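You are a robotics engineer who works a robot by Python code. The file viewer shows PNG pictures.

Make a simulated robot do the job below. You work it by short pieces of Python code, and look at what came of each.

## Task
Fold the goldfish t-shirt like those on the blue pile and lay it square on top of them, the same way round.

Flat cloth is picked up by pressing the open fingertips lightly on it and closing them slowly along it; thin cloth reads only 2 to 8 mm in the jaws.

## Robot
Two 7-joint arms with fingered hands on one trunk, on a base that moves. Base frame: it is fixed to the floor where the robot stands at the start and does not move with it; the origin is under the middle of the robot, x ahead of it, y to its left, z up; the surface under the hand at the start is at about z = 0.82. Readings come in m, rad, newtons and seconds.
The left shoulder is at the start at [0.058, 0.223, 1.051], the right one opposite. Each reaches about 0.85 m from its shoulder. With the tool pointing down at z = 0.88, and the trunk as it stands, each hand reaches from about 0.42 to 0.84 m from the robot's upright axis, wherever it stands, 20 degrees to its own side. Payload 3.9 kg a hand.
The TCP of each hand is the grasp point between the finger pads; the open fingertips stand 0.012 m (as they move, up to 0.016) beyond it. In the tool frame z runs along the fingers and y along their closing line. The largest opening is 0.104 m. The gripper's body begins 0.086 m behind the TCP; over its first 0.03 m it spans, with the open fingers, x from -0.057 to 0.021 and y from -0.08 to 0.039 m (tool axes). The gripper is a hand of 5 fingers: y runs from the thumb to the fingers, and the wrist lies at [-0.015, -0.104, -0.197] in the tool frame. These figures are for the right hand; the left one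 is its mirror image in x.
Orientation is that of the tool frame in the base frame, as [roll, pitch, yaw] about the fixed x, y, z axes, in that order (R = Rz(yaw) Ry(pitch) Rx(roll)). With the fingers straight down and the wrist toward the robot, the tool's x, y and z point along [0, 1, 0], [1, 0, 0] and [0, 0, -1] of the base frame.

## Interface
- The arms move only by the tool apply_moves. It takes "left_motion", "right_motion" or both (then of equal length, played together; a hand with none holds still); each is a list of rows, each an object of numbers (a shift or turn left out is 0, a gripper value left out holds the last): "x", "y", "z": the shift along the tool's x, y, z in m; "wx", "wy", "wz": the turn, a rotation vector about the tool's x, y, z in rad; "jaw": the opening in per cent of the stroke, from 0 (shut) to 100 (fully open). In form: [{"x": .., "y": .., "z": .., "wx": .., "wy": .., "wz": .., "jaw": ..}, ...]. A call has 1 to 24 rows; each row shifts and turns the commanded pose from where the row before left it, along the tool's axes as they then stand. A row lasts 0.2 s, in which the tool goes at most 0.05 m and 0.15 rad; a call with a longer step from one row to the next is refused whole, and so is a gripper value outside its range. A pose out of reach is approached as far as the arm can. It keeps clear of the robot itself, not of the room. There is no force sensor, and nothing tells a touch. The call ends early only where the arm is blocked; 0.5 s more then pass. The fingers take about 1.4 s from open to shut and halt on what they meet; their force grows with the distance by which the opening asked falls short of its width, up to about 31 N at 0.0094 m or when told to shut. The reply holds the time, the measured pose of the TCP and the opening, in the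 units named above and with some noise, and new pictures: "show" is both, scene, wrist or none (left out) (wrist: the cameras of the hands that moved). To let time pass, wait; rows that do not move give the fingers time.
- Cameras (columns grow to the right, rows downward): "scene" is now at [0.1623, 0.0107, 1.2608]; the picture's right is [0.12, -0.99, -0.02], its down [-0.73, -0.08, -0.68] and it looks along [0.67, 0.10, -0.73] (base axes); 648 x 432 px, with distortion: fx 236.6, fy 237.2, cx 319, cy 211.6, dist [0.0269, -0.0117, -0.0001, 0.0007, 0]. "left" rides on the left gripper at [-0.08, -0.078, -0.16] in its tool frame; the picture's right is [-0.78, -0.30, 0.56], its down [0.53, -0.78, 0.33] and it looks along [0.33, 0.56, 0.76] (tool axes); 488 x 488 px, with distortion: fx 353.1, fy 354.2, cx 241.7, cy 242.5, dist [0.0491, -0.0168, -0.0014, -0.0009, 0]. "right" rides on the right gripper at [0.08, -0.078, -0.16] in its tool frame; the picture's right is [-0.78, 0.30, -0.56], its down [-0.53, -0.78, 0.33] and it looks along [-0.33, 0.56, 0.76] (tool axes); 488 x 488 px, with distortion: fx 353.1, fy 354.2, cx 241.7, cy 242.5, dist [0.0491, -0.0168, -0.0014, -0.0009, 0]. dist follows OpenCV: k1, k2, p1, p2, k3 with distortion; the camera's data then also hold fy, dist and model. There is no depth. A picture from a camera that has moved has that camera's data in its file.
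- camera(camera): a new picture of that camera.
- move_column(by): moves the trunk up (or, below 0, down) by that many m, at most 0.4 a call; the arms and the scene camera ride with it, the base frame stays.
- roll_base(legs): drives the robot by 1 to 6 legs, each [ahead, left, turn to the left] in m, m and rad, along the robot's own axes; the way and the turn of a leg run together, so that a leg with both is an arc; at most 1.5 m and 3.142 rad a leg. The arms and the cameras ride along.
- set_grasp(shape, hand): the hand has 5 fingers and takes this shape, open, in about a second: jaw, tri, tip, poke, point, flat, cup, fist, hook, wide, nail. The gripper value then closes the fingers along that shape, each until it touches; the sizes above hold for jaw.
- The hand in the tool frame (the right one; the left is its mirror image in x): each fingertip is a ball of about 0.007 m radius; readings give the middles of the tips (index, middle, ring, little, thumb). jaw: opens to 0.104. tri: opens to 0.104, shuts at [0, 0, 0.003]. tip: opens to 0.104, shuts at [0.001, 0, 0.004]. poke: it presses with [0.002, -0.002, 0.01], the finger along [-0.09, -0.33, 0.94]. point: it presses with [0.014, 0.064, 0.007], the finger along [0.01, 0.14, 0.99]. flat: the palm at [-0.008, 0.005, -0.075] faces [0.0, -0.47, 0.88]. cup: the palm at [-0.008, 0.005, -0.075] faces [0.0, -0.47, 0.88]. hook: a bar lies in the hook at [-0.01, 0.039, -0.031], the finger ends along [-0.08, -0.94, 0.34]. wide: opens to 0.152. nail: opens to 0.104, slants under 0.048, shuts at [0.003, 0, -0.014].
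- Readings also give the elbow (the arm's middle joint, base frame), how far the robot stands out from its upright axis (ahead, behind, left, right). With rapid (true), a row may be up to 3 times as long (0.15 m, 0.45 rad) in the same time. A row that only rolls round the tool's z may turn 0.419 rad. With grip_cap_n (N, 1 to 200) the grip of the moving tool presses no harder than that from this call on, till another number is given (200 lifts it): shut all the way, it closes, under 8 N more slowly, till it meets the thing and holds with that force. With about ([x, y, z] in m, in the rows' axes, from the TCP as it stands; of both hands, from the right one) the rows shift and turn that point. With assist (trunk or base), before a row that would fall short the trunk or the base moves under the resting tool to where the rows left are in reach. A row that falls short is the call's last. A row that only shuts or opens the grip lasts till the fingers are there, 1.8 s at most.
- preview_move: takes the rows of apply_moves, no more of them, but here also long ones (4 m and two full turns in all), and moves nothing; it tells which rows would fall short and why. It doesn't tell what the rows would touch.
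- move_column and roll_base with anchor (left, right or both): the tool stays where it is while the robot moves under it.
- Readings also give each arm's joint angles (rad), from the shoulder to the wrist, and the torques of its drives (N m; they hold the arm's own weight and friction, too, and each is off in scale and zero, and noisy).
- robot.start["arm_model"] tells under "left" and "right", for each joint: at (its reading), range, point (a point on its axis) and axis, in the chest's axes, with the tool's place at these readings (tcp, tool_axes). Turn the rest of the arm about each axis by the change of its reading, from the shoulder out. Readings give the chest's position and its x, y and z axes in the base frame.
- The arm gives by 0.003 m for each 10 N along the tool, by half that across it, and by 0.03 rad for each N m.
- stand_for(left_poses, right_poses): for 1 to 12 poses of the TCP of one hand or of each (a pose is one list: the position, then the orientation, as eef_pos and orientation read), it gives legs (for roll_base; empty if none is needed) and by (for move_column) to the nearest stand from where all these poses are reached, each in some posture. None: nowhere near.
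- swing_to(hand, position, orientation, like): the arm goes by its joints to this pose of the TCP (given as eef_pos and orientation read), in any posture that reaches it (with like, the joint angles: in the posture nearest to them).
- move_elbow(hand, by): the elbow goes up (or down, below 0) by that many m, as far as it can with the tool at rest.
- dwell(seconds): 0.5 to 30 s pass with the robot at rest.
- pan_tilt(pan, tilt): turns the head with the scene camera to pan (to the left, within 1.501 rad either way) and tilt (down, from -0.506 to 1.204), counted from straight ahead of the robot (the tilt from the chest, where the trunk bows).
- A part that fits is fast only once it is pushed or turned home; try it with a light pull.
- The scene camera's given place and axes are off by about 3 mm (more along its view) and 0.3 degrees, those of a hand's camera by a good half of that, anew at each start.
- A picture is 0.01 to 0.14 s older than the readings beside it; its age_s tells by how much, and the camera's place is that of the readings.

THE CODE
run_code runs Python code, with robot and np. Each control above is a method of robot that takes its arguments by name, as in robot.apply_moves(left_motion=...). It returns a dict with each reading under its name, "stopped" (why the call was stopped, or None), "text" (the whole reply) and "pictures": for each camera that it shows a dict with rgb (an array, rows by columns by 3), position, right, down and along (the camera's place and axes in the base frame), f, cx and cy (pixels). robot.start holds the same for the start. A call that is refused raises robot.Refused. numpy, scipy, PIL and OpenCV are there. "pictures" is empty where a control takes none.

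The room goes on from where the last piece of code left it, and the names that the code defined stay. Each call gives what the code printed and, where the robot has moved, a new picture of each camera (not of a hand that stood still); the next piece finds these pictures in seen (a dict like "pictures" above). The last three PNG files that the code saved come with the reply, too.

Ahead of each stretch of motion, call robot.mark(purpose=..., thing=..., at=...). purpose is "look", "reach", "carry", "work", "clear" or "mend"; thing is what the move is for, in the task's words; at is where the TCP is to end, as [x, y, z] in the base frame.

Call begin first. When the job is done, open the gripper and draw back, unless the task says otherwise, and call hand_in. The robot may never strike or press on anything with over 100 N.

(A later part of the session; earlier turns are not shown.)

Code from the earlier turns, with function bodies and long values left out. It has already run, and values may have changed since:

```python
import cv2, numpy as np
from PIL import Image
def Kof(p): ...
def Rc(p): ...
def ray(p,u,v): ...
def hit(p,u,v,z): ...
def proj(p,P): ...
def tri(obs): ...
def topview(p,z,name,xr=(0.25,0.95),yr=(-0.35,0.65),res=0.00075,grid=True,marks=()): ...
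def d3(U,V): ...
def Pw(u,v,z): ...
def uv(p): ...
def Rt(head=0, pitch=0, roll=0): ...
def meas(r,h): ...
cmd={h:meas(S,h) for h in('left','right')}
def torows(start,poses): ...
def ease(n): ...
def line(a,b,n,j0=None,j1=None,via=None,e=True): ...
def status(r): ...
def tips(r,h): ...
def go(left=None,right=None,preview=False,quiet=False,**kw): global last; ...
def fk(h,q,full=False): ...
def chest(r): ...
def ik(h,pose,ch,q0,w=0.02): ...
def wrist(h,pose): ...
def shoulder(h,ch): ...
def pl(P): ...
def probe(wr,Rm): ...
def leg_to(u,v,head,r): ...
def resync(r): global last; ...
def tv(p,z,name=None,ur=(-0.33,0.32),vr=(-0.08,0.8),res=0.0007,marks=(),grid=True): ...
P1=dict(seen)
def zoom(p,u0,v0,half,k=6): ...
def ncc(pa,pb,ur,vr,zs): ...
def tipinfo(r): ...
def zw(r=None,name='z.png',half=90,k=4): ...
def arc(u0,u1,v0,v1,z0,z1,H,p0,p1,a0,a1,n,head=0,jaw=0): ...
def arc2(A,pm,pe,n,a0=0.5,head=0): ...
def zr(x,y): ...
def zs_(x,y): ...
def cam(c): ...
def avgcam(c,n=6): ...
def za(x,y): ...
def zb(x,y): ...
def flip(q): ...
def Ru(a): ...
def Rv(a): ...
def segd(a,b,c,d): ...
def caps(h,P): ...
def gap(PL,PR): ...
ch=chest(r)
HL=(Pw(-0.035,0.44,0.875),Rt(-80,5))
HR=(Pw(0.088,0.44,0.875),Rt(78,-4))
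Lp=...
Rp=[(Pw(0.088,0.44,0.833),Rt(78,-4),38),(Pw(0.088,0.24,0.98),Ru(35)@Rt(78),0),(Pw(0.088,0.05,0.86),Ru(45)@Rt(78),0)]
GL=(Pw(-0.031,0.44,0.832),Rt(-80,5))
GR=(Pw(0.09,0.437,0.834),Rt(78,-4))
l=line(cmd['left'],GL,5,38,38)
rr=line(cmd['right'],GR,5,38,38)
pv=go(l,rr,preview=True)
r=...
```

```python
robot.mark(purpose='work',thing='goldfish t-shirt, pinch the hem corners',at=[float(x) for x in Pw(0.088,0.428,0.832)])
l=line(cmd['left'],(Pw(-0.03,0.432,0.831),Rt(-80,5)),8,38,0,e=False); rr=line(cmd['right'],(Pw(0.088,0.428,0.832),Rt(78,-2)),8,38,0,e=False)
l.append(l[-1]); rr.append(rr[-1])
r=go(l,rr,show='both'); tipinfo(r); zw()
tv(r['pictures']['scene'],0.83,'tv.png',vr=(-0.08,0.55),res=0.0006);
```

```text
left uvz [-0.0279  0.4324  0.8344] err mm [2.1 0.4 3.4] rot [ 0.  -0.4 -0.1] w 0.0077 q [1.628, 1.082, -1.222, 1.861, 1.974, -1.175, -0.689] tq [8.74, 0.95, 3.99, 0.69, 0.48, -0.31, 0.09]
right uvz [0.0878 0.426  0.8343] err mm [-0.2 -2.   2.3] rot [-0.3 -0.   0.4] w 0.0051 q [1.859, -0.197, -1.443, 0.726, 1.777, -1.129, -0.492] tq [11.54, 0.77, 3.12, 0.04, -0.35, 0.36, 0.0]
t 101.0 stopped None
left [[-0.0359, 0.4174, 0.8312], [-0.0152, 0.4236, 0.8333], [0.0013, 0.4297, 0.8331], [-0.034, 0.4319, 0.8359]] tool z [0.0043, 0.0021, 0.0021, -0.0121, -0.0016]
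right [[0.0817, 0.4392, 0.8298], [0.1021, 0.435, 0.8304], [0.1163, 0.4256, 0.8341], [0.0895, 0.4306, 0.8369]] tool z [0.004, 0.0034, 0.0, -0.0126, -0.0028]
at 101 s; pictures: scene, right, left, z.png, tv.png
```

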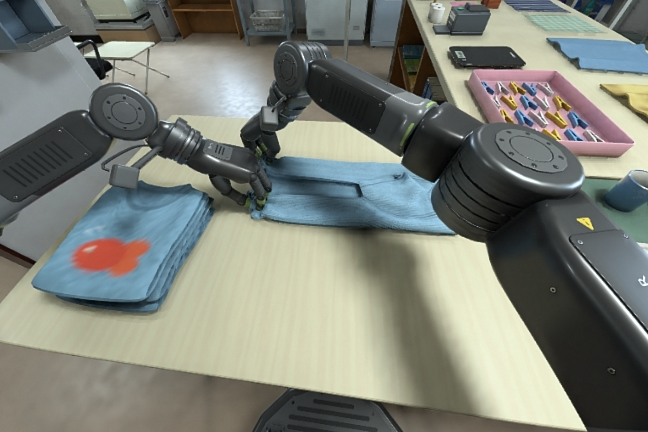

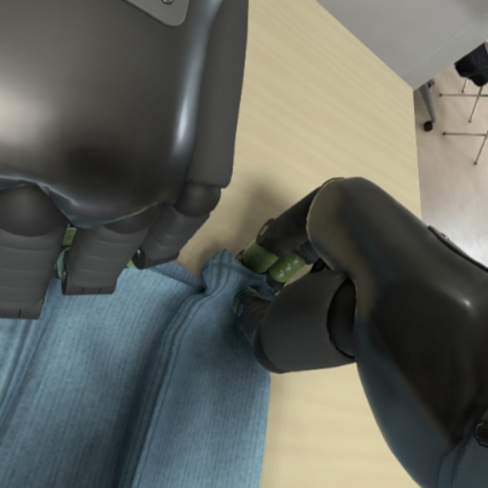

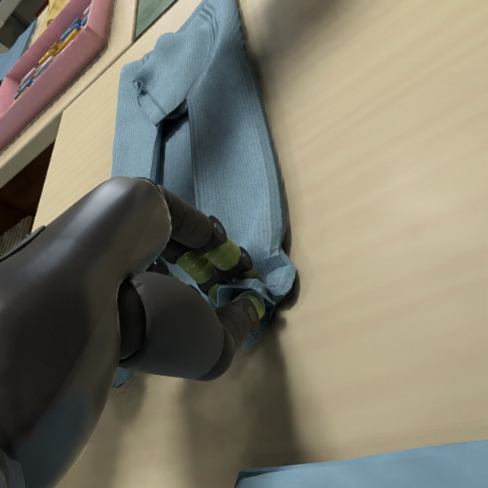

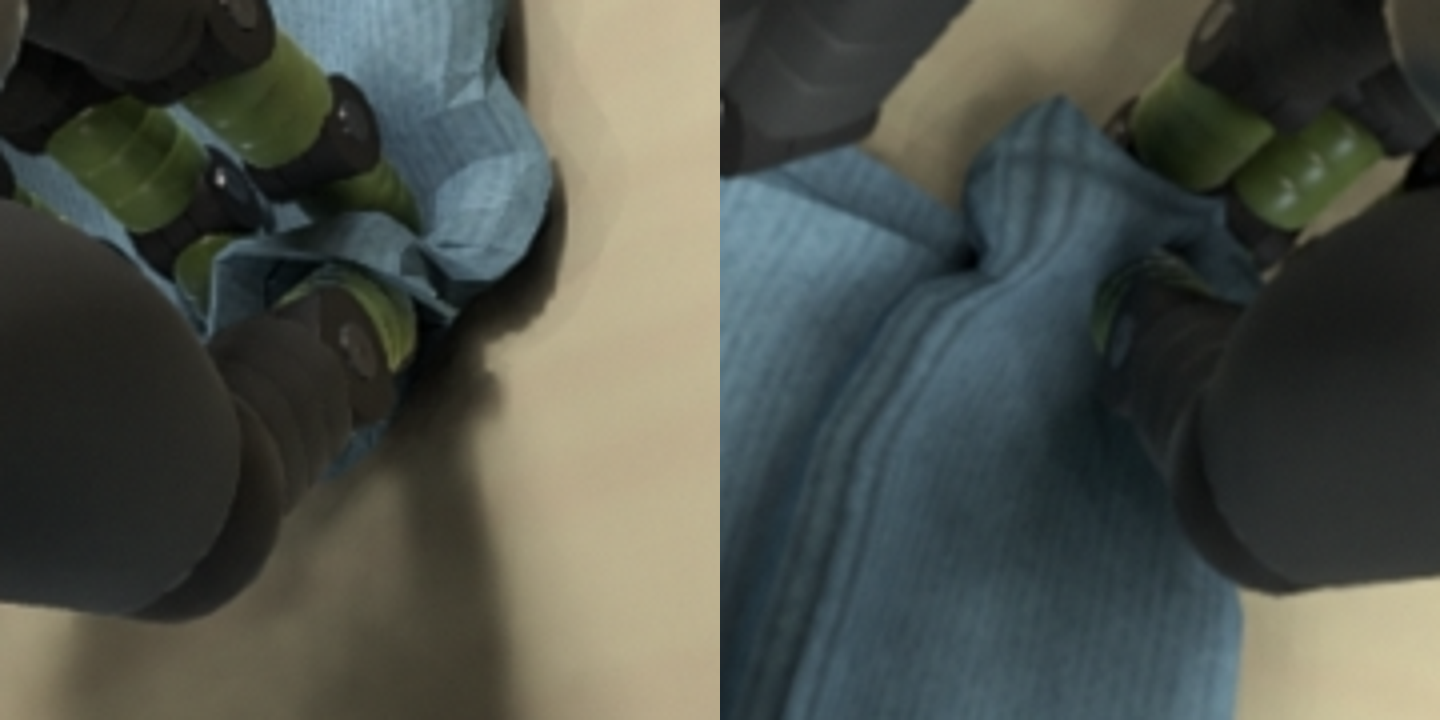

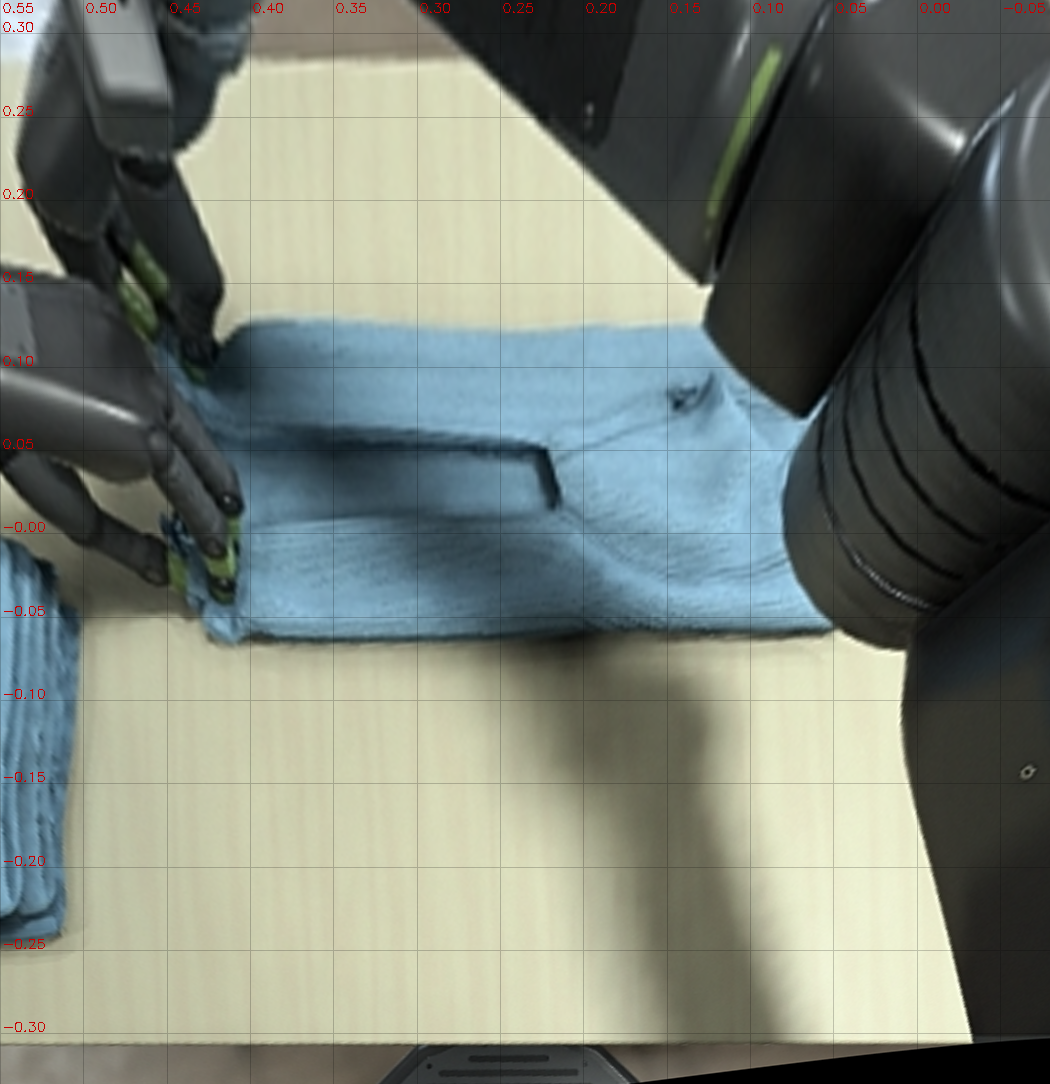

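```python
robot.mark(purpose='work',thing='goldfish t-shirt, fold the hem up to the collar',at=[float(x) for x in Pw(0.088,0.08,0.86)])
AL_=(Pw(-0.033,0.262,0.985),Ru(14)@Rt(-80,3)); AR_=(Pw(0.089,0.258,0.985),Ru(32)@Rt(78))
l=line(cmd['left'],AL_,11,0,0,via=Pw(-0.032,0.335,0.95)); rr=line(cmd['right'],AR_,11,0,0,via=Pw(0.089,0.331,0.95))
BL=(Pw(-0.033,0.082,0.86),Ru(25)@Rt(-80,0)); BR=(Pw(0.089,0.08,0.86),Ru(45)@Rt(78))
pv=go(l+line(AL_,BL,10),rr+line(AR_,BR,10),preview=True)
if 'every row' in pv['text']:
    r=go(l,rr,show='both'); print(np.round(uv(r['left_elbow']),3),np.round(uv(r['right_elbow']),3))
    tv(r['pictures']['scene'],0.83,'tv.png',vr=(-0.08,0.55),res=0.0006)
```

```text
every row is in reach
left fingertips at the last pose, as now bent (base frame): [[0.59, -0.163, 0.849], [0.603, -0.155, 0.853], [0.618, -0.148, 0.858], [0.634, -0.15, 0.87], [0.587, -0.153, 0.861]]
right fingertips at the last pose, as now bent (base frame): [[0.708, -0.125, 0.866], [0.724, -0.124, 0.864], [0.74, -0.133, 0.859], [0.756, -0.14, 0.867], [0.716, -0.135, 0.865]]
left uvz [-0.033   0.2605  0.9842] err mm [ 0.  -1.5 -0.8] rot [ 0.   0.1 -0.2] w 0.0009 q [2.114, 0.445, -1.297, 1.611, 1.894, -1.491, -0.152] tq [14.49, 0.22, 6.21, -0.66, 0.44, 0.39, 0.22]
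right uvz [0.0886 0.2555 0.9847] err mm [-0.4 -2.5 -0.3] rot [ 0.  -0.3  0.1] w 0.0027 q [1.738, 0.471, -1.061, 1.306, 2.093, -1.03, -0.602] tq [13.3, -0.78, 5.58, 0.69, 0.37, 1.07, 0.01]
t 104.1 stopped None
[-0.147  0.585  1.084] [-0.134 -0.116  0.975]
at 104 s; pictures: scene, right, left, tv.png
```

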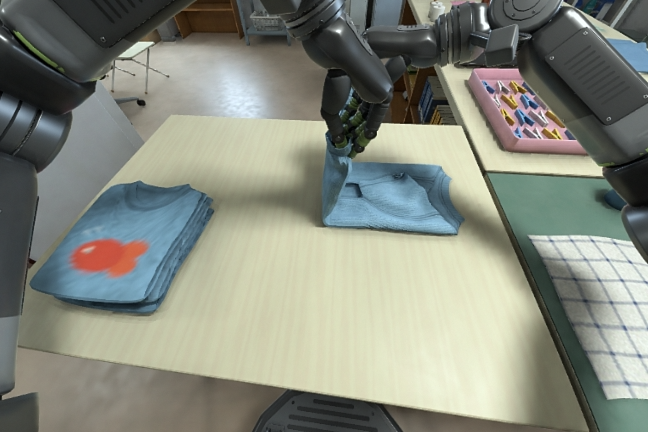

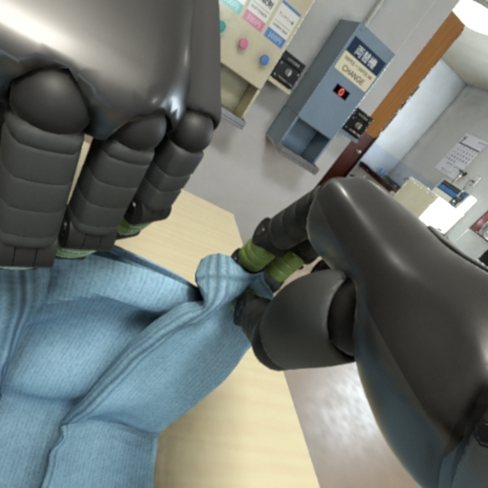

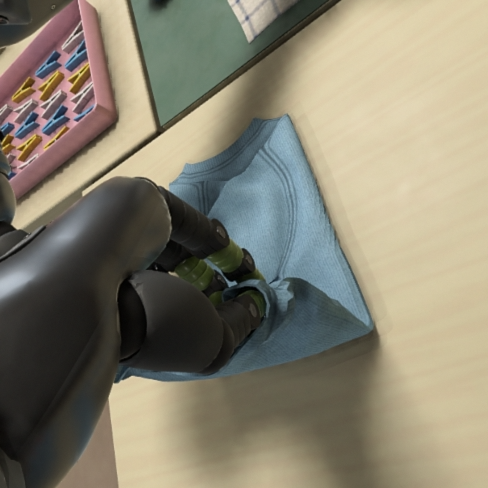

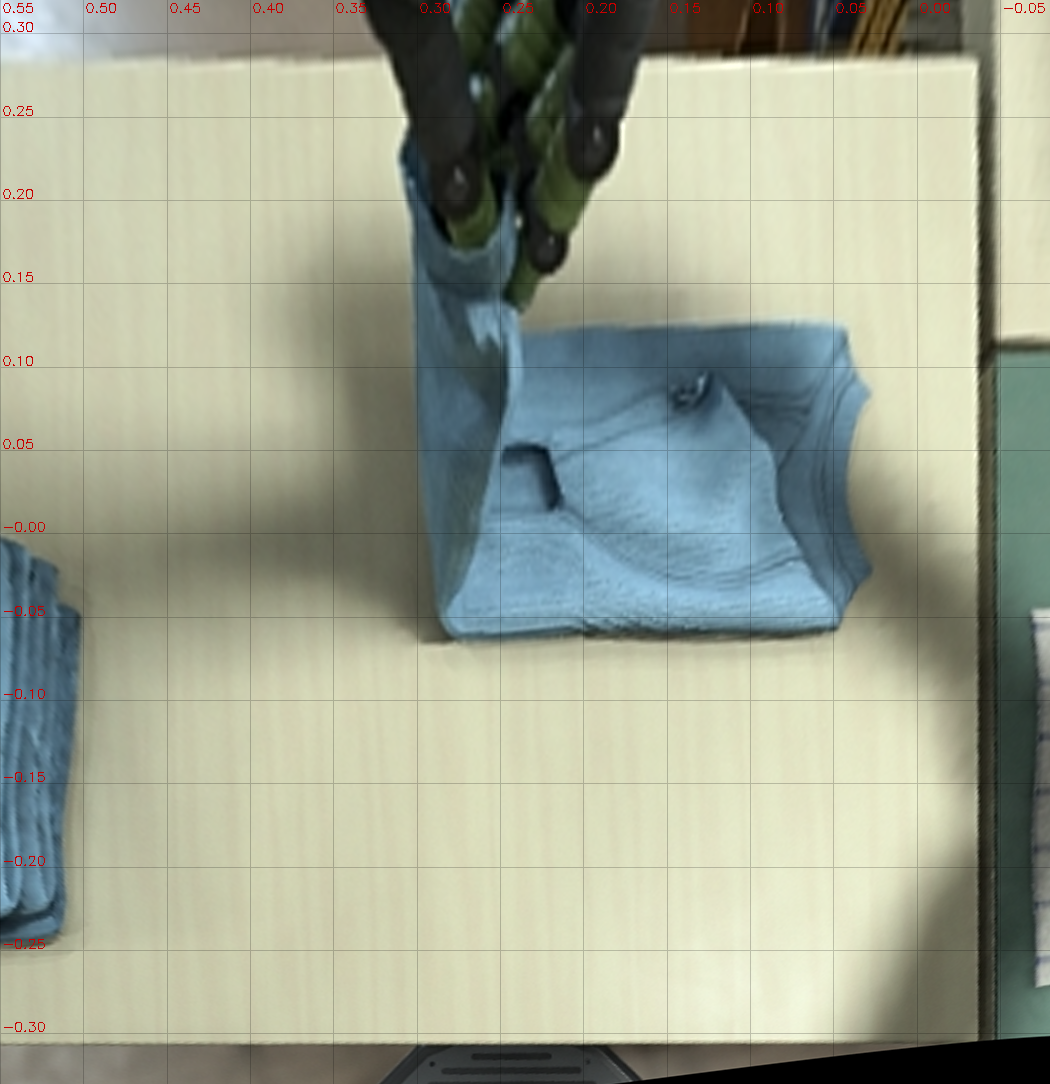

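```python
BL=(Pw(-0.033,0.10,0.866),Ru(25)@Rt(-80,0)); BR=(Pw(0.089,0.098,0.866),Ru(45)@Rt(78))
l=line(cmd['left'],BL,10,0,0,via=Pw(-0.033,0.19,0.955)); rr=line(cmd['right'],BR,10,0,0,via=Pw(0.089,0.188,0.955))
pv=go(l,rr,preview=True)
if 'every row' in pv['text']:
    r=go(l,rr,show='both'); print(np.round(uv(r['left_elbow']),3),np.round(uv(r['right_elbow']),3))
    tv(r['pictures']['scene'],0.835,'tv.png',vr=(-0.08,0.55),res=0.0006)
```

```text
every row is in reach
left fingertips at the last pose, as now bent (base frame): [[0.584, -0.145, 0.853], [0.6, -0.134, 0.861], [0.614, -0.127, 0.865], [0.63, -0.13, 0.877], [0.583, -0.136, 0.864]]
right fingertips at the last pose, as now bent (base frame): [[0.704, -0.107, 0.872], [0.721, -0.105, 0.869], [0.737, -0.116, 0.864], [0.753, -0.123, 0.872], [0.713, -0.116, 0.872]]
time_s: 107.7
left_eef_pos: [0.5868, -0.1272, 0.8712]
left_orientation: [-2.721, -0.069, 0.307]
left_grip_width: 0.0004
left_shape: jaw
left_fingertips: [[-0.0066, 0.0135, 0.0059], [0.011, 0.0038, 0.0033], [0.0277, 0.0025, 0.0017], [0.0431, 0.0047, -0.0117], [-0.004, 0.0006, -0.0001]]
left_joint angles: [2.03, -0.093, -1.506, 1.258, 1.696, -1.449, -0.056]
left_joint torques: [14.68, 2.22, 5.74, -0.61, 0.16, 0.31, 0.06]
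left_elbow: [0.4541, 0.1655, 1.0631]
right_eef_pos: [0.7092, -0.1131, 0.8811]
right_orientation: [2.375, -0.122, -3.139]
right_grip_width: 0.0027
right_shape: jaw
right_fingertips: [[0.0058, 0.0124, 0.0039], [-0.0118, 0.0128, 0.006], [-0.0279, 0.0029, -0.0001], [-0.0432, 0.0055, -0.0124], [-0.0035, 0.0055, -0.0022]]
right_joint angles: [1.365, 0.754, -0.897, 1.271, 2.433, -1.14, -1.131]
right_joint torques: [11.43, 1.77, 5.78, 2.08, 0.82, 0.53, 0.0]
right_elbow: [0.4638, -0.4528, 0.8929]
left joints allow a turn about the tool's z of: [0.873, -1.222]
right joints allow a turn about the tool's z of: [4.014, -1.047]
trunk travel left (down, up): [-0.126, 0.266]
robot x, y, heading: [0.0903, -0.0703, 0.153]
stands out: [0.67, 0.438, 0.281, 0.514]
chest position: [0.134, -0.0653, 1.0024]
chest axes: [[0.9568, 0.1475, -0.2506], [-0.152, 0.9884, 0.0017], [0.248, 0.0365, 0.9681]]
head pan, tilt: [0.124, 0.654]
stopped in row 10 (right hand): the arm was blocked; the commanded pose is now the measured one
left uvz [-0.0318  0.1067  0.8712] err mm [1.2 6.7 5.2] rot [-0.6  0.1 -0. ] w 0.0004 q [2.03, -0.093, -1.506, 1.258, 1.696, -1.449, -0.056] tq [14.68, 2.22, 5.74, -0.61, 0.16, 0.31, 0.06]
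right uvz [0.0914 0.1025 0.8811] err mm [ 2.4  4.5 15.1] rot [-0.4 -1.5  0.3] w 0.0027 q [1.365, 0.754, -0.897, 1.271, 2.433, -1.14, -1.131] tq [11.43, 1.77, 5.78, 2.08, 0.82, 0.53, 0.0]
t 107.7 stopped stopped in row 10 (right hand): the arm was blocked; the commanded pose is now the measured one
[-0.12   0.416  1.063] [-0.202 -0.197  0.893]
at 108 s; pictures: scene, right, left, tv.png
```

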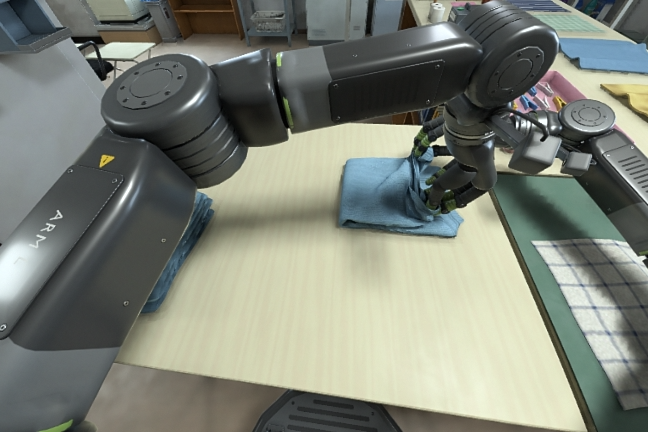

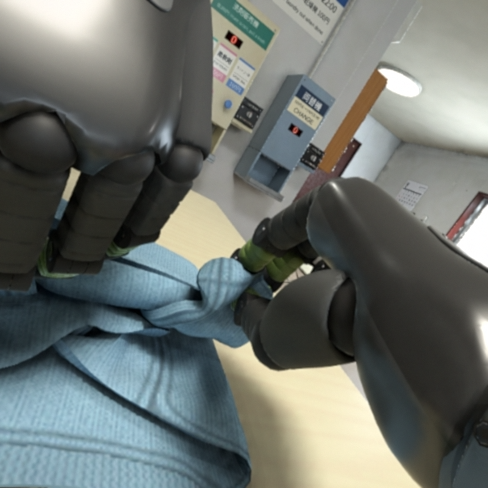

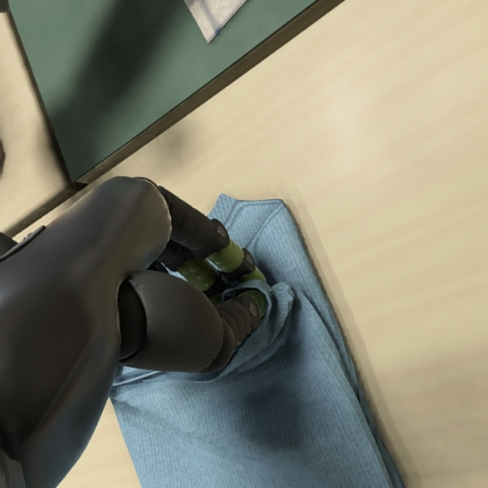

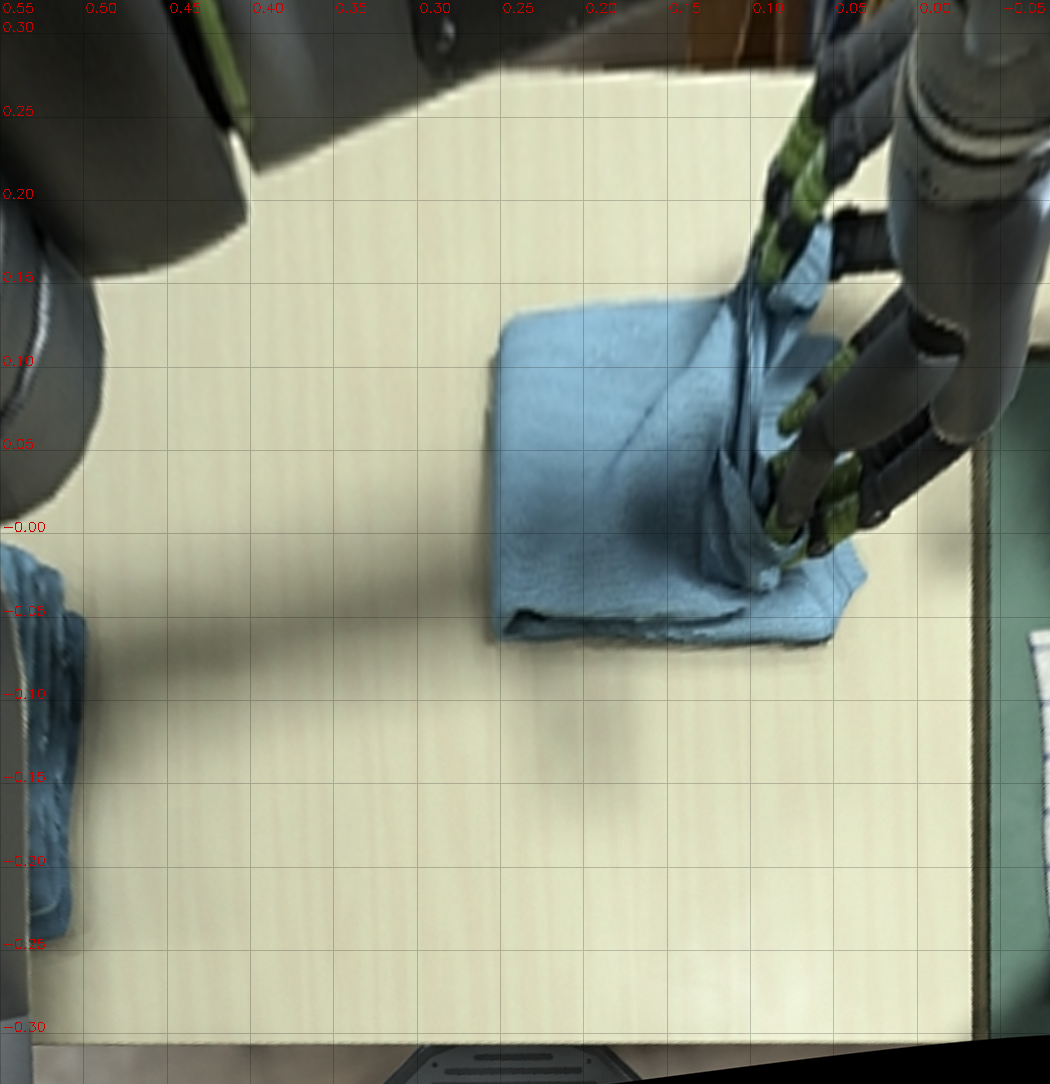

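```python
robot.mark(purpose='mend',thing='right elbow too low over the green table',at=[float(x) for x in r['right_eef_pos']])
r=robot.move_elbow(hand='right',by=0.15); resync(r); status(r); print(np.round(uv(r['left_elbow']),3),np.round(uv(r['right_elbow']),3))
ps=avgcam('scene'); pl_=avgcam('left'); pr=avgcam('right')
Image.fromarray(zoom(ps,405,190,75,7)).save('a.png')
Image.fromarray(np.hstack([zoom(pl_,230,330,150,3)[:880],zoom(pr,150,330,150,3)[:880]])).save('b.png')
a=tv(ps,0.82,None,(-0.33,0.3),(-0.45,0.0),0.001); b=tv(P1['scene'],0.82,None,(-0.33,0.3),(-0.45,0.0),0.001)
Image.fromarray(np.hstack([a,b])).save('c.png')
```

```text
left uvz [-0.0296  0.1057  0.8706] err mm [0. 0. 0.] rot [0. 0. 0.] w 0.0003 q [2.028, -0.093, -1.508, 1.257, 1.696, -1.445, -0.058] tq [15.23, 1.43, 5.95, -0.64, 0.16, 0.2, 0.15]
right uvz [0.0915 0.1028 0.8812] err mm [0. 0. 0.] rot [0. 0. 0.] w 0.0027 q [1.609, 0.838, -1.353, 1.272, 2.794, -1.033, -1.333] tq [11.33, 0.4, 6.0, 0.65, 0.79, 0.31, 0.08]
t 109.0 stopped None
[-0.12   0.416  1.063] [-0.204 -0.217  0.949]
at 109 s; pictures: scene, a.png, b.png, c.png
```

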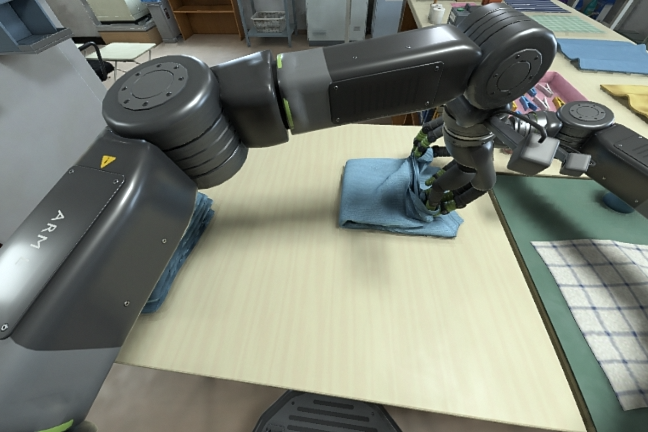

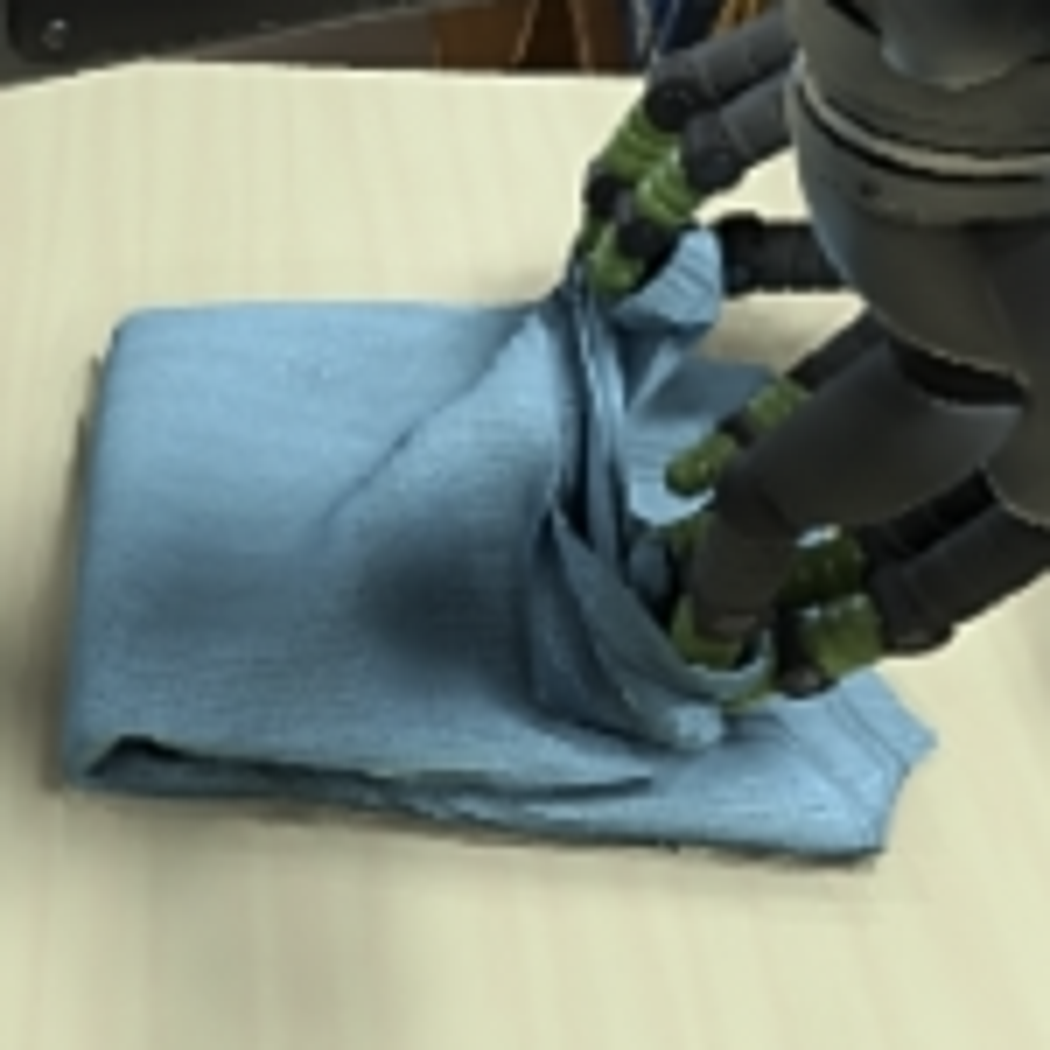

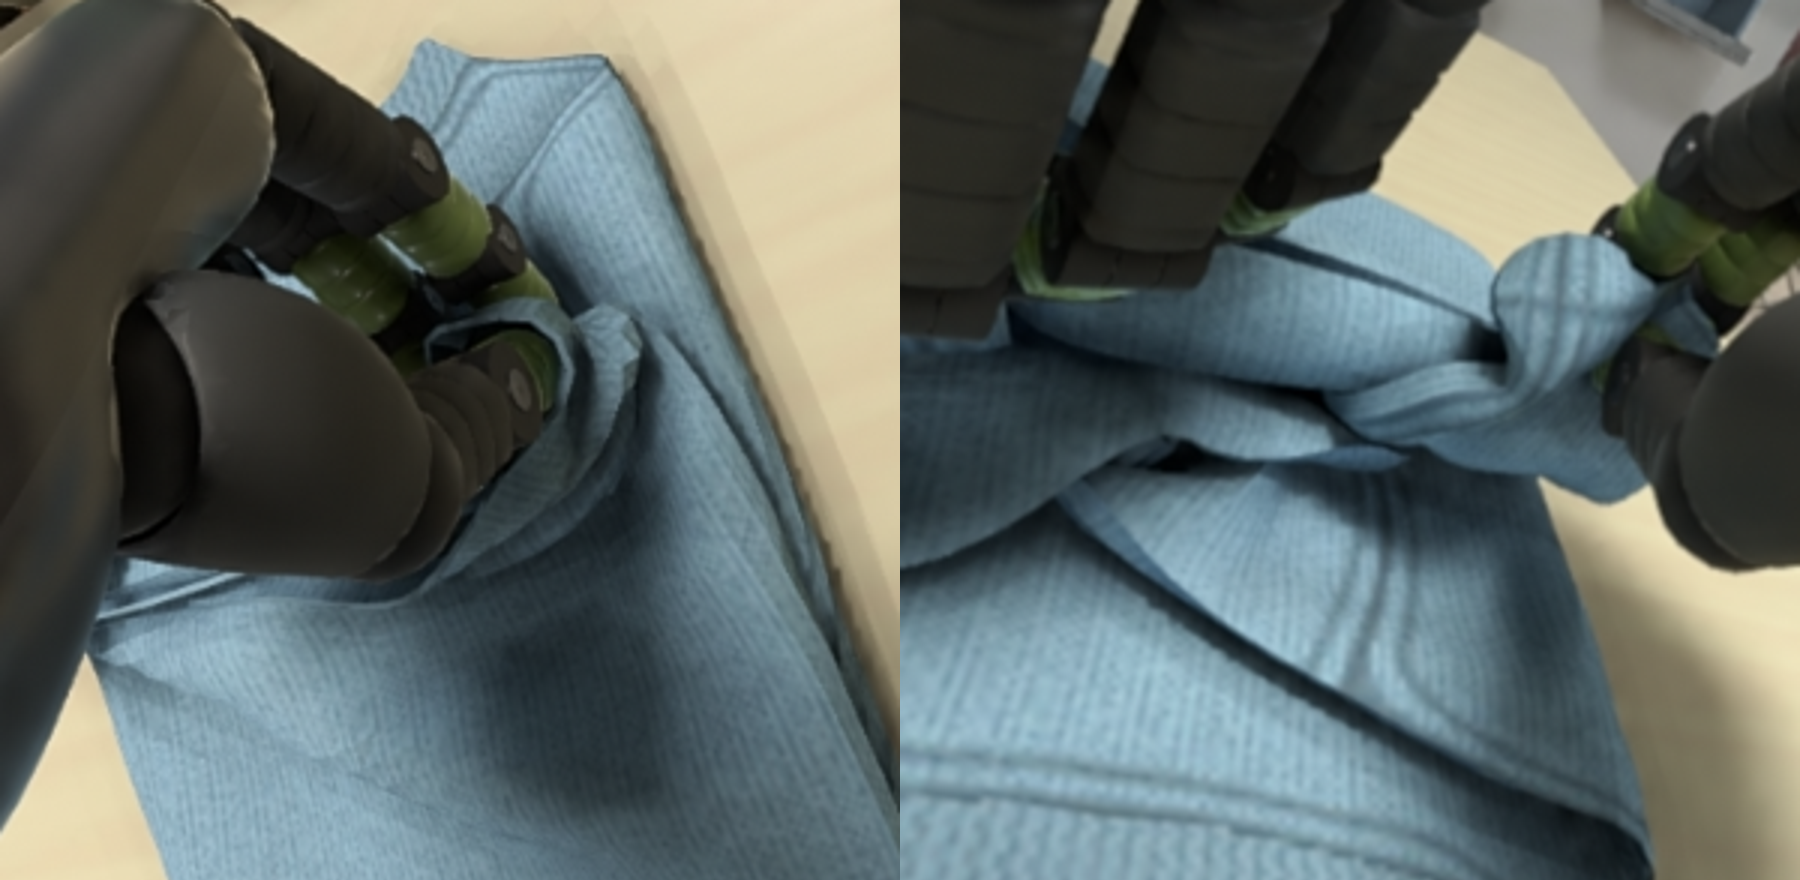

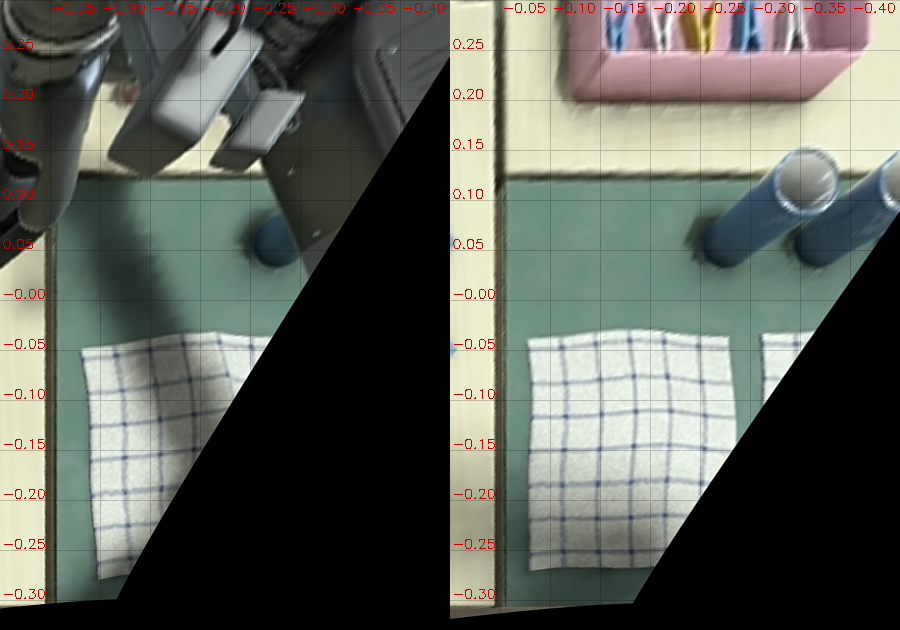

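```python
robot.mark(purpose='work',thing='goldfish t-shirt, fold the hem up to the collar',at=[float(x) for x in Pw(0.09,0.074,0.855)])
BL=(Pw(-0.036,0.08,0.851),Ru(32)@Rt(-82,0)); BR=(Pw(0.09,0.076,0.857),Ru(40)@Rt(76))
l=line(cmd['left'],BL,5,0,0); rr=line(cmd['right'],BR,5,0,0)
q=np.array(r['right_joint angles']); ch=chest(r); q,e1,e2,el=ik('right',BR,ch,q); print(np.round(q,2),np.round(uv(el),3))
pv=go(l,rr,preview=True)
if 'every row' in pv['text']:
    r=go(l,rr,show='both'); print(np.round(uv(r['left_elbow']),3),np.round(uv(r['right_elbow']),3))
    tv(r['pictures']['scene'],0.835,'tv.png',vr=(-0.08,0.35),ur=(-0.15,0.25),res=0.0005)
    Image.fromarray(zoom(r['pictures']['scene'],410,195,75,7)).save('a.png')
```

```text
[ 1.62  0.87 -1.4   1.26  2.75 -1.05 -1.3 ] [-0.209 -0.224  0.951]
every row is in reach
left fingertips at the last pose, as now bent (base frame): [[0.582, -0.163, 0.839], [0.597, -0.152, 0.849], [0.613, -0.147, 0.852], [0.629, -0.152, 0.863], [0.581, -0.154, 0.851]]
right fingertips at the last pose, as now bent (base frame): [[0.708, -0.126, 0.862], [0.725, -0.124, 0.858], [0.74, -0.137, 0.854], [0.757, -0.143, 0.862], [0.716, -0.135, 0.862]]
left uvz [-0.0371  0.0812  0.852 ] err mm [-1.1  1.2  1. ] rot [0.2 0.1 0.2] w 0.0003 q [2.026, -0.267, -1.56, 1.063, 1.698, -1.529, -0.122] tq [14.01, 0.8, 5.14, -0.63, 0.4, -0.01, 0.17]
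right uvz [0.0899 0.0753 0.8563] err mm [-0.1 -0.7 -0.7] rot [-0.  -0.1  0.2] w 0.0027 q [1.541, 0.864, -1.257, 1.264, 2.641, -1.079, -1.237] tq [11.61, 0.86, 5.71, 0.92, 0.81, 0.61, 0.0]
t 110.5 stopped None
[-0.13   0.356  1.057] [-0.211 -0.22   0.935]
at 111 s; pictures: scene, right, left, tv.png, a.png
```

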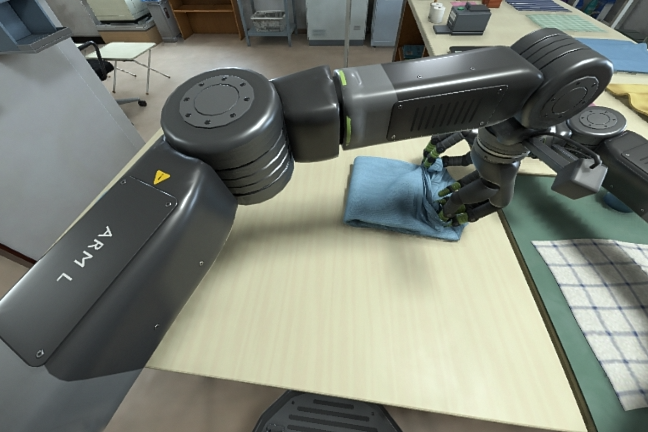

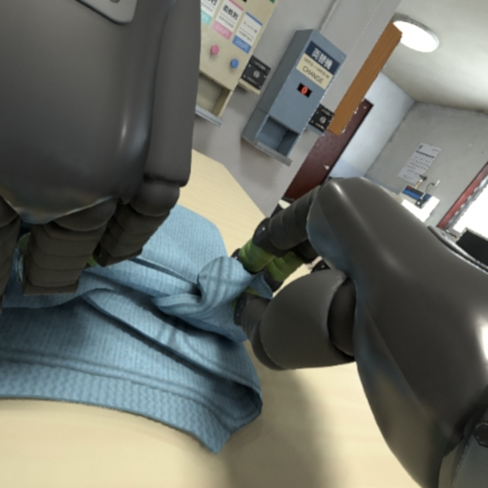

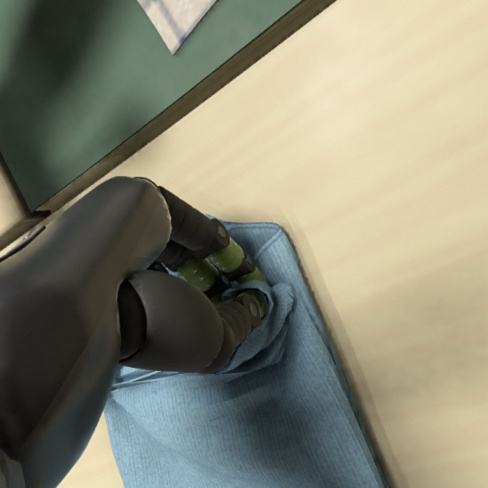

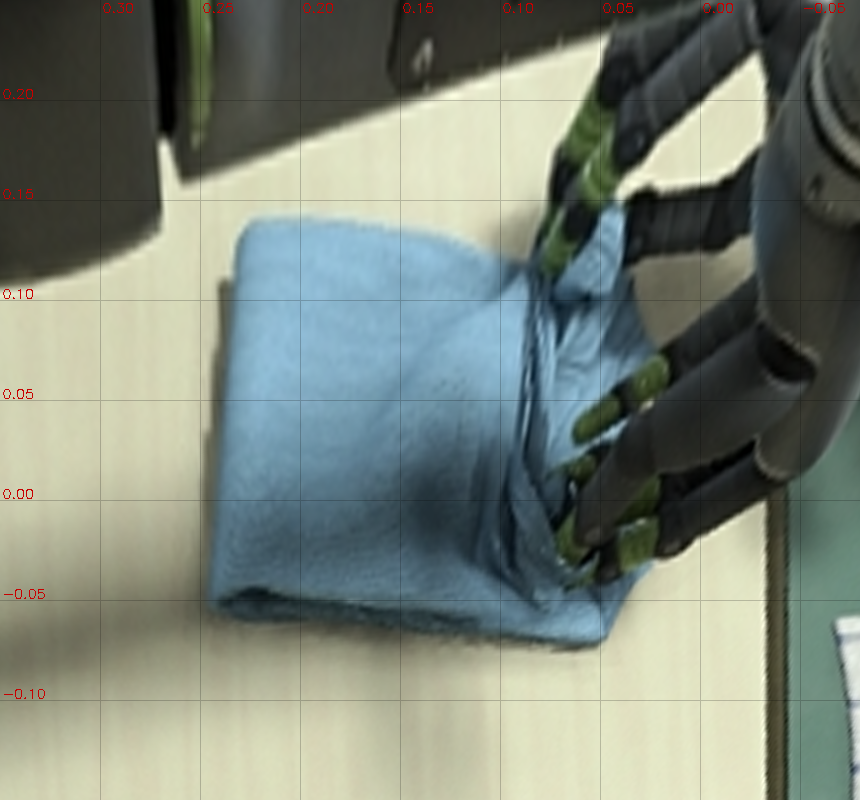

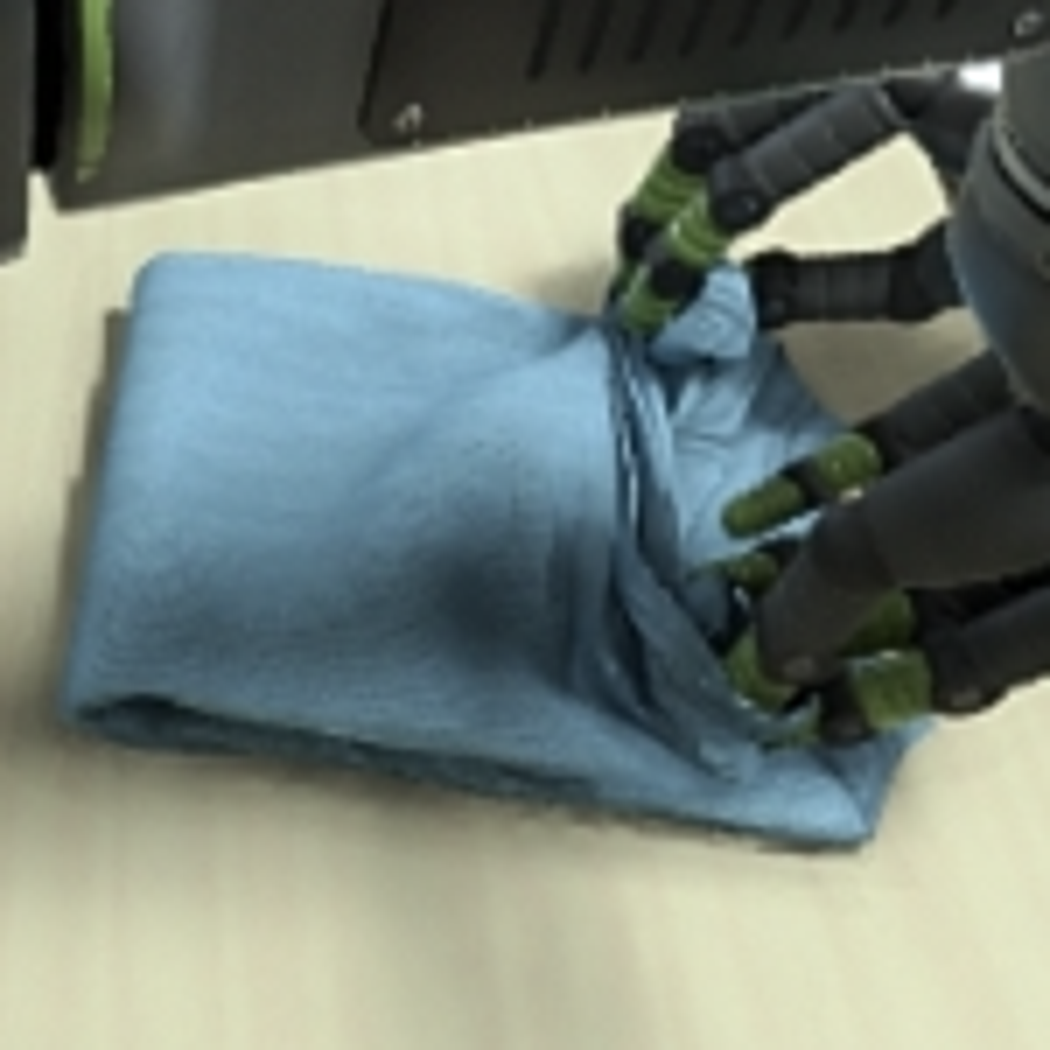

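```python
robot.mark(purpose='clear',thing='goldfish t-shirt, hem',at=[float(x) for x in Pw(0.09,0.03,0.875)])
l=line(cmd['left'],(Pw(-0.036,0.076,0.86),Ru(27)@Rt(-82,0)),4,0,24); rr=line(cmd['right'],(Pw(0.09,0.072,0.863),Ru(35)@Rt(76)),4,0,24)
l+=line(l[-1],(Pw(-0.036,0.035,0.864),Ru(10)@Rt(-80,0)),5,24,24); rr+=line(rr[-1],(Pw(0.088,0.03,0.864),Ru(20)@Rt(74)),5,24,24)
print(min(gap(a,b) for a,b in zip(l,rr)))
pv=go(l,rr,preview=True)
if 'every row' in pv['text']:
    r=go(l,rr,show='both'); print(np.round(uv(r['left_elbow']),3),np.round(uv(r['right_elbow']),3))
    tv(r['pictures']['scene'],0.835,'tv.png',vr=(-0.08,0.35),ur=(-0.15,0.25),res=0.0005)
    Image.fromarray(zoom(r['pictures']['scene'],410,195,75,7)).save('a.png')
```

```text
(np.float64(0.04), 'palm', 'cam')
every row is in reach
left fingertips at the last pose, as now bent (base frame): [[0.589, -0.211, 0.856], [0.603, -0.197, 0.862], [0.619, -0.191, 0.864], [0.634, -0.19, 0.877], [0.588, -0.199, 0.864]]
right fingertips at the last pose, as now bent (base frame): [[0.713, -0.17, 0.865], [0.731, -0.171, 0.861], [0.746, -0.184, 0.862], [0.761, -0.188, 0.873], [0.722, -0.179, 0.869]]
left uvz [-0.0375  0.0371  0.8631] err mm [-1.5  2.1 -0.9] rot [-0.   0.1 -0. ] w 0.0241 q [1.99, -0.129, -1.513, 1.251, 1.698, -1.18, -0.016] tq [14.99, 1.74, 6.35, -0.63, -0.02, 0.55, 0.1]
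right uvz [0.0899 0.0326 0.8654] err mm [1.9 2.6 1.4] rot [0.1 0.1 0.1] w 0.0237 q [1.691, 0.892, -1.285, 1.299, 2.283, -1.189, -0.972] tq [11.5, -0.2, 5.75, 0.89, 0.68, 0.56, 0.07]
t 113.6 stopped None
[-0.119  0.4    1.051] [-0.216 -0.228  0.973]
at 114 s; pictures: scene, right, left, tv.png, a.png
```

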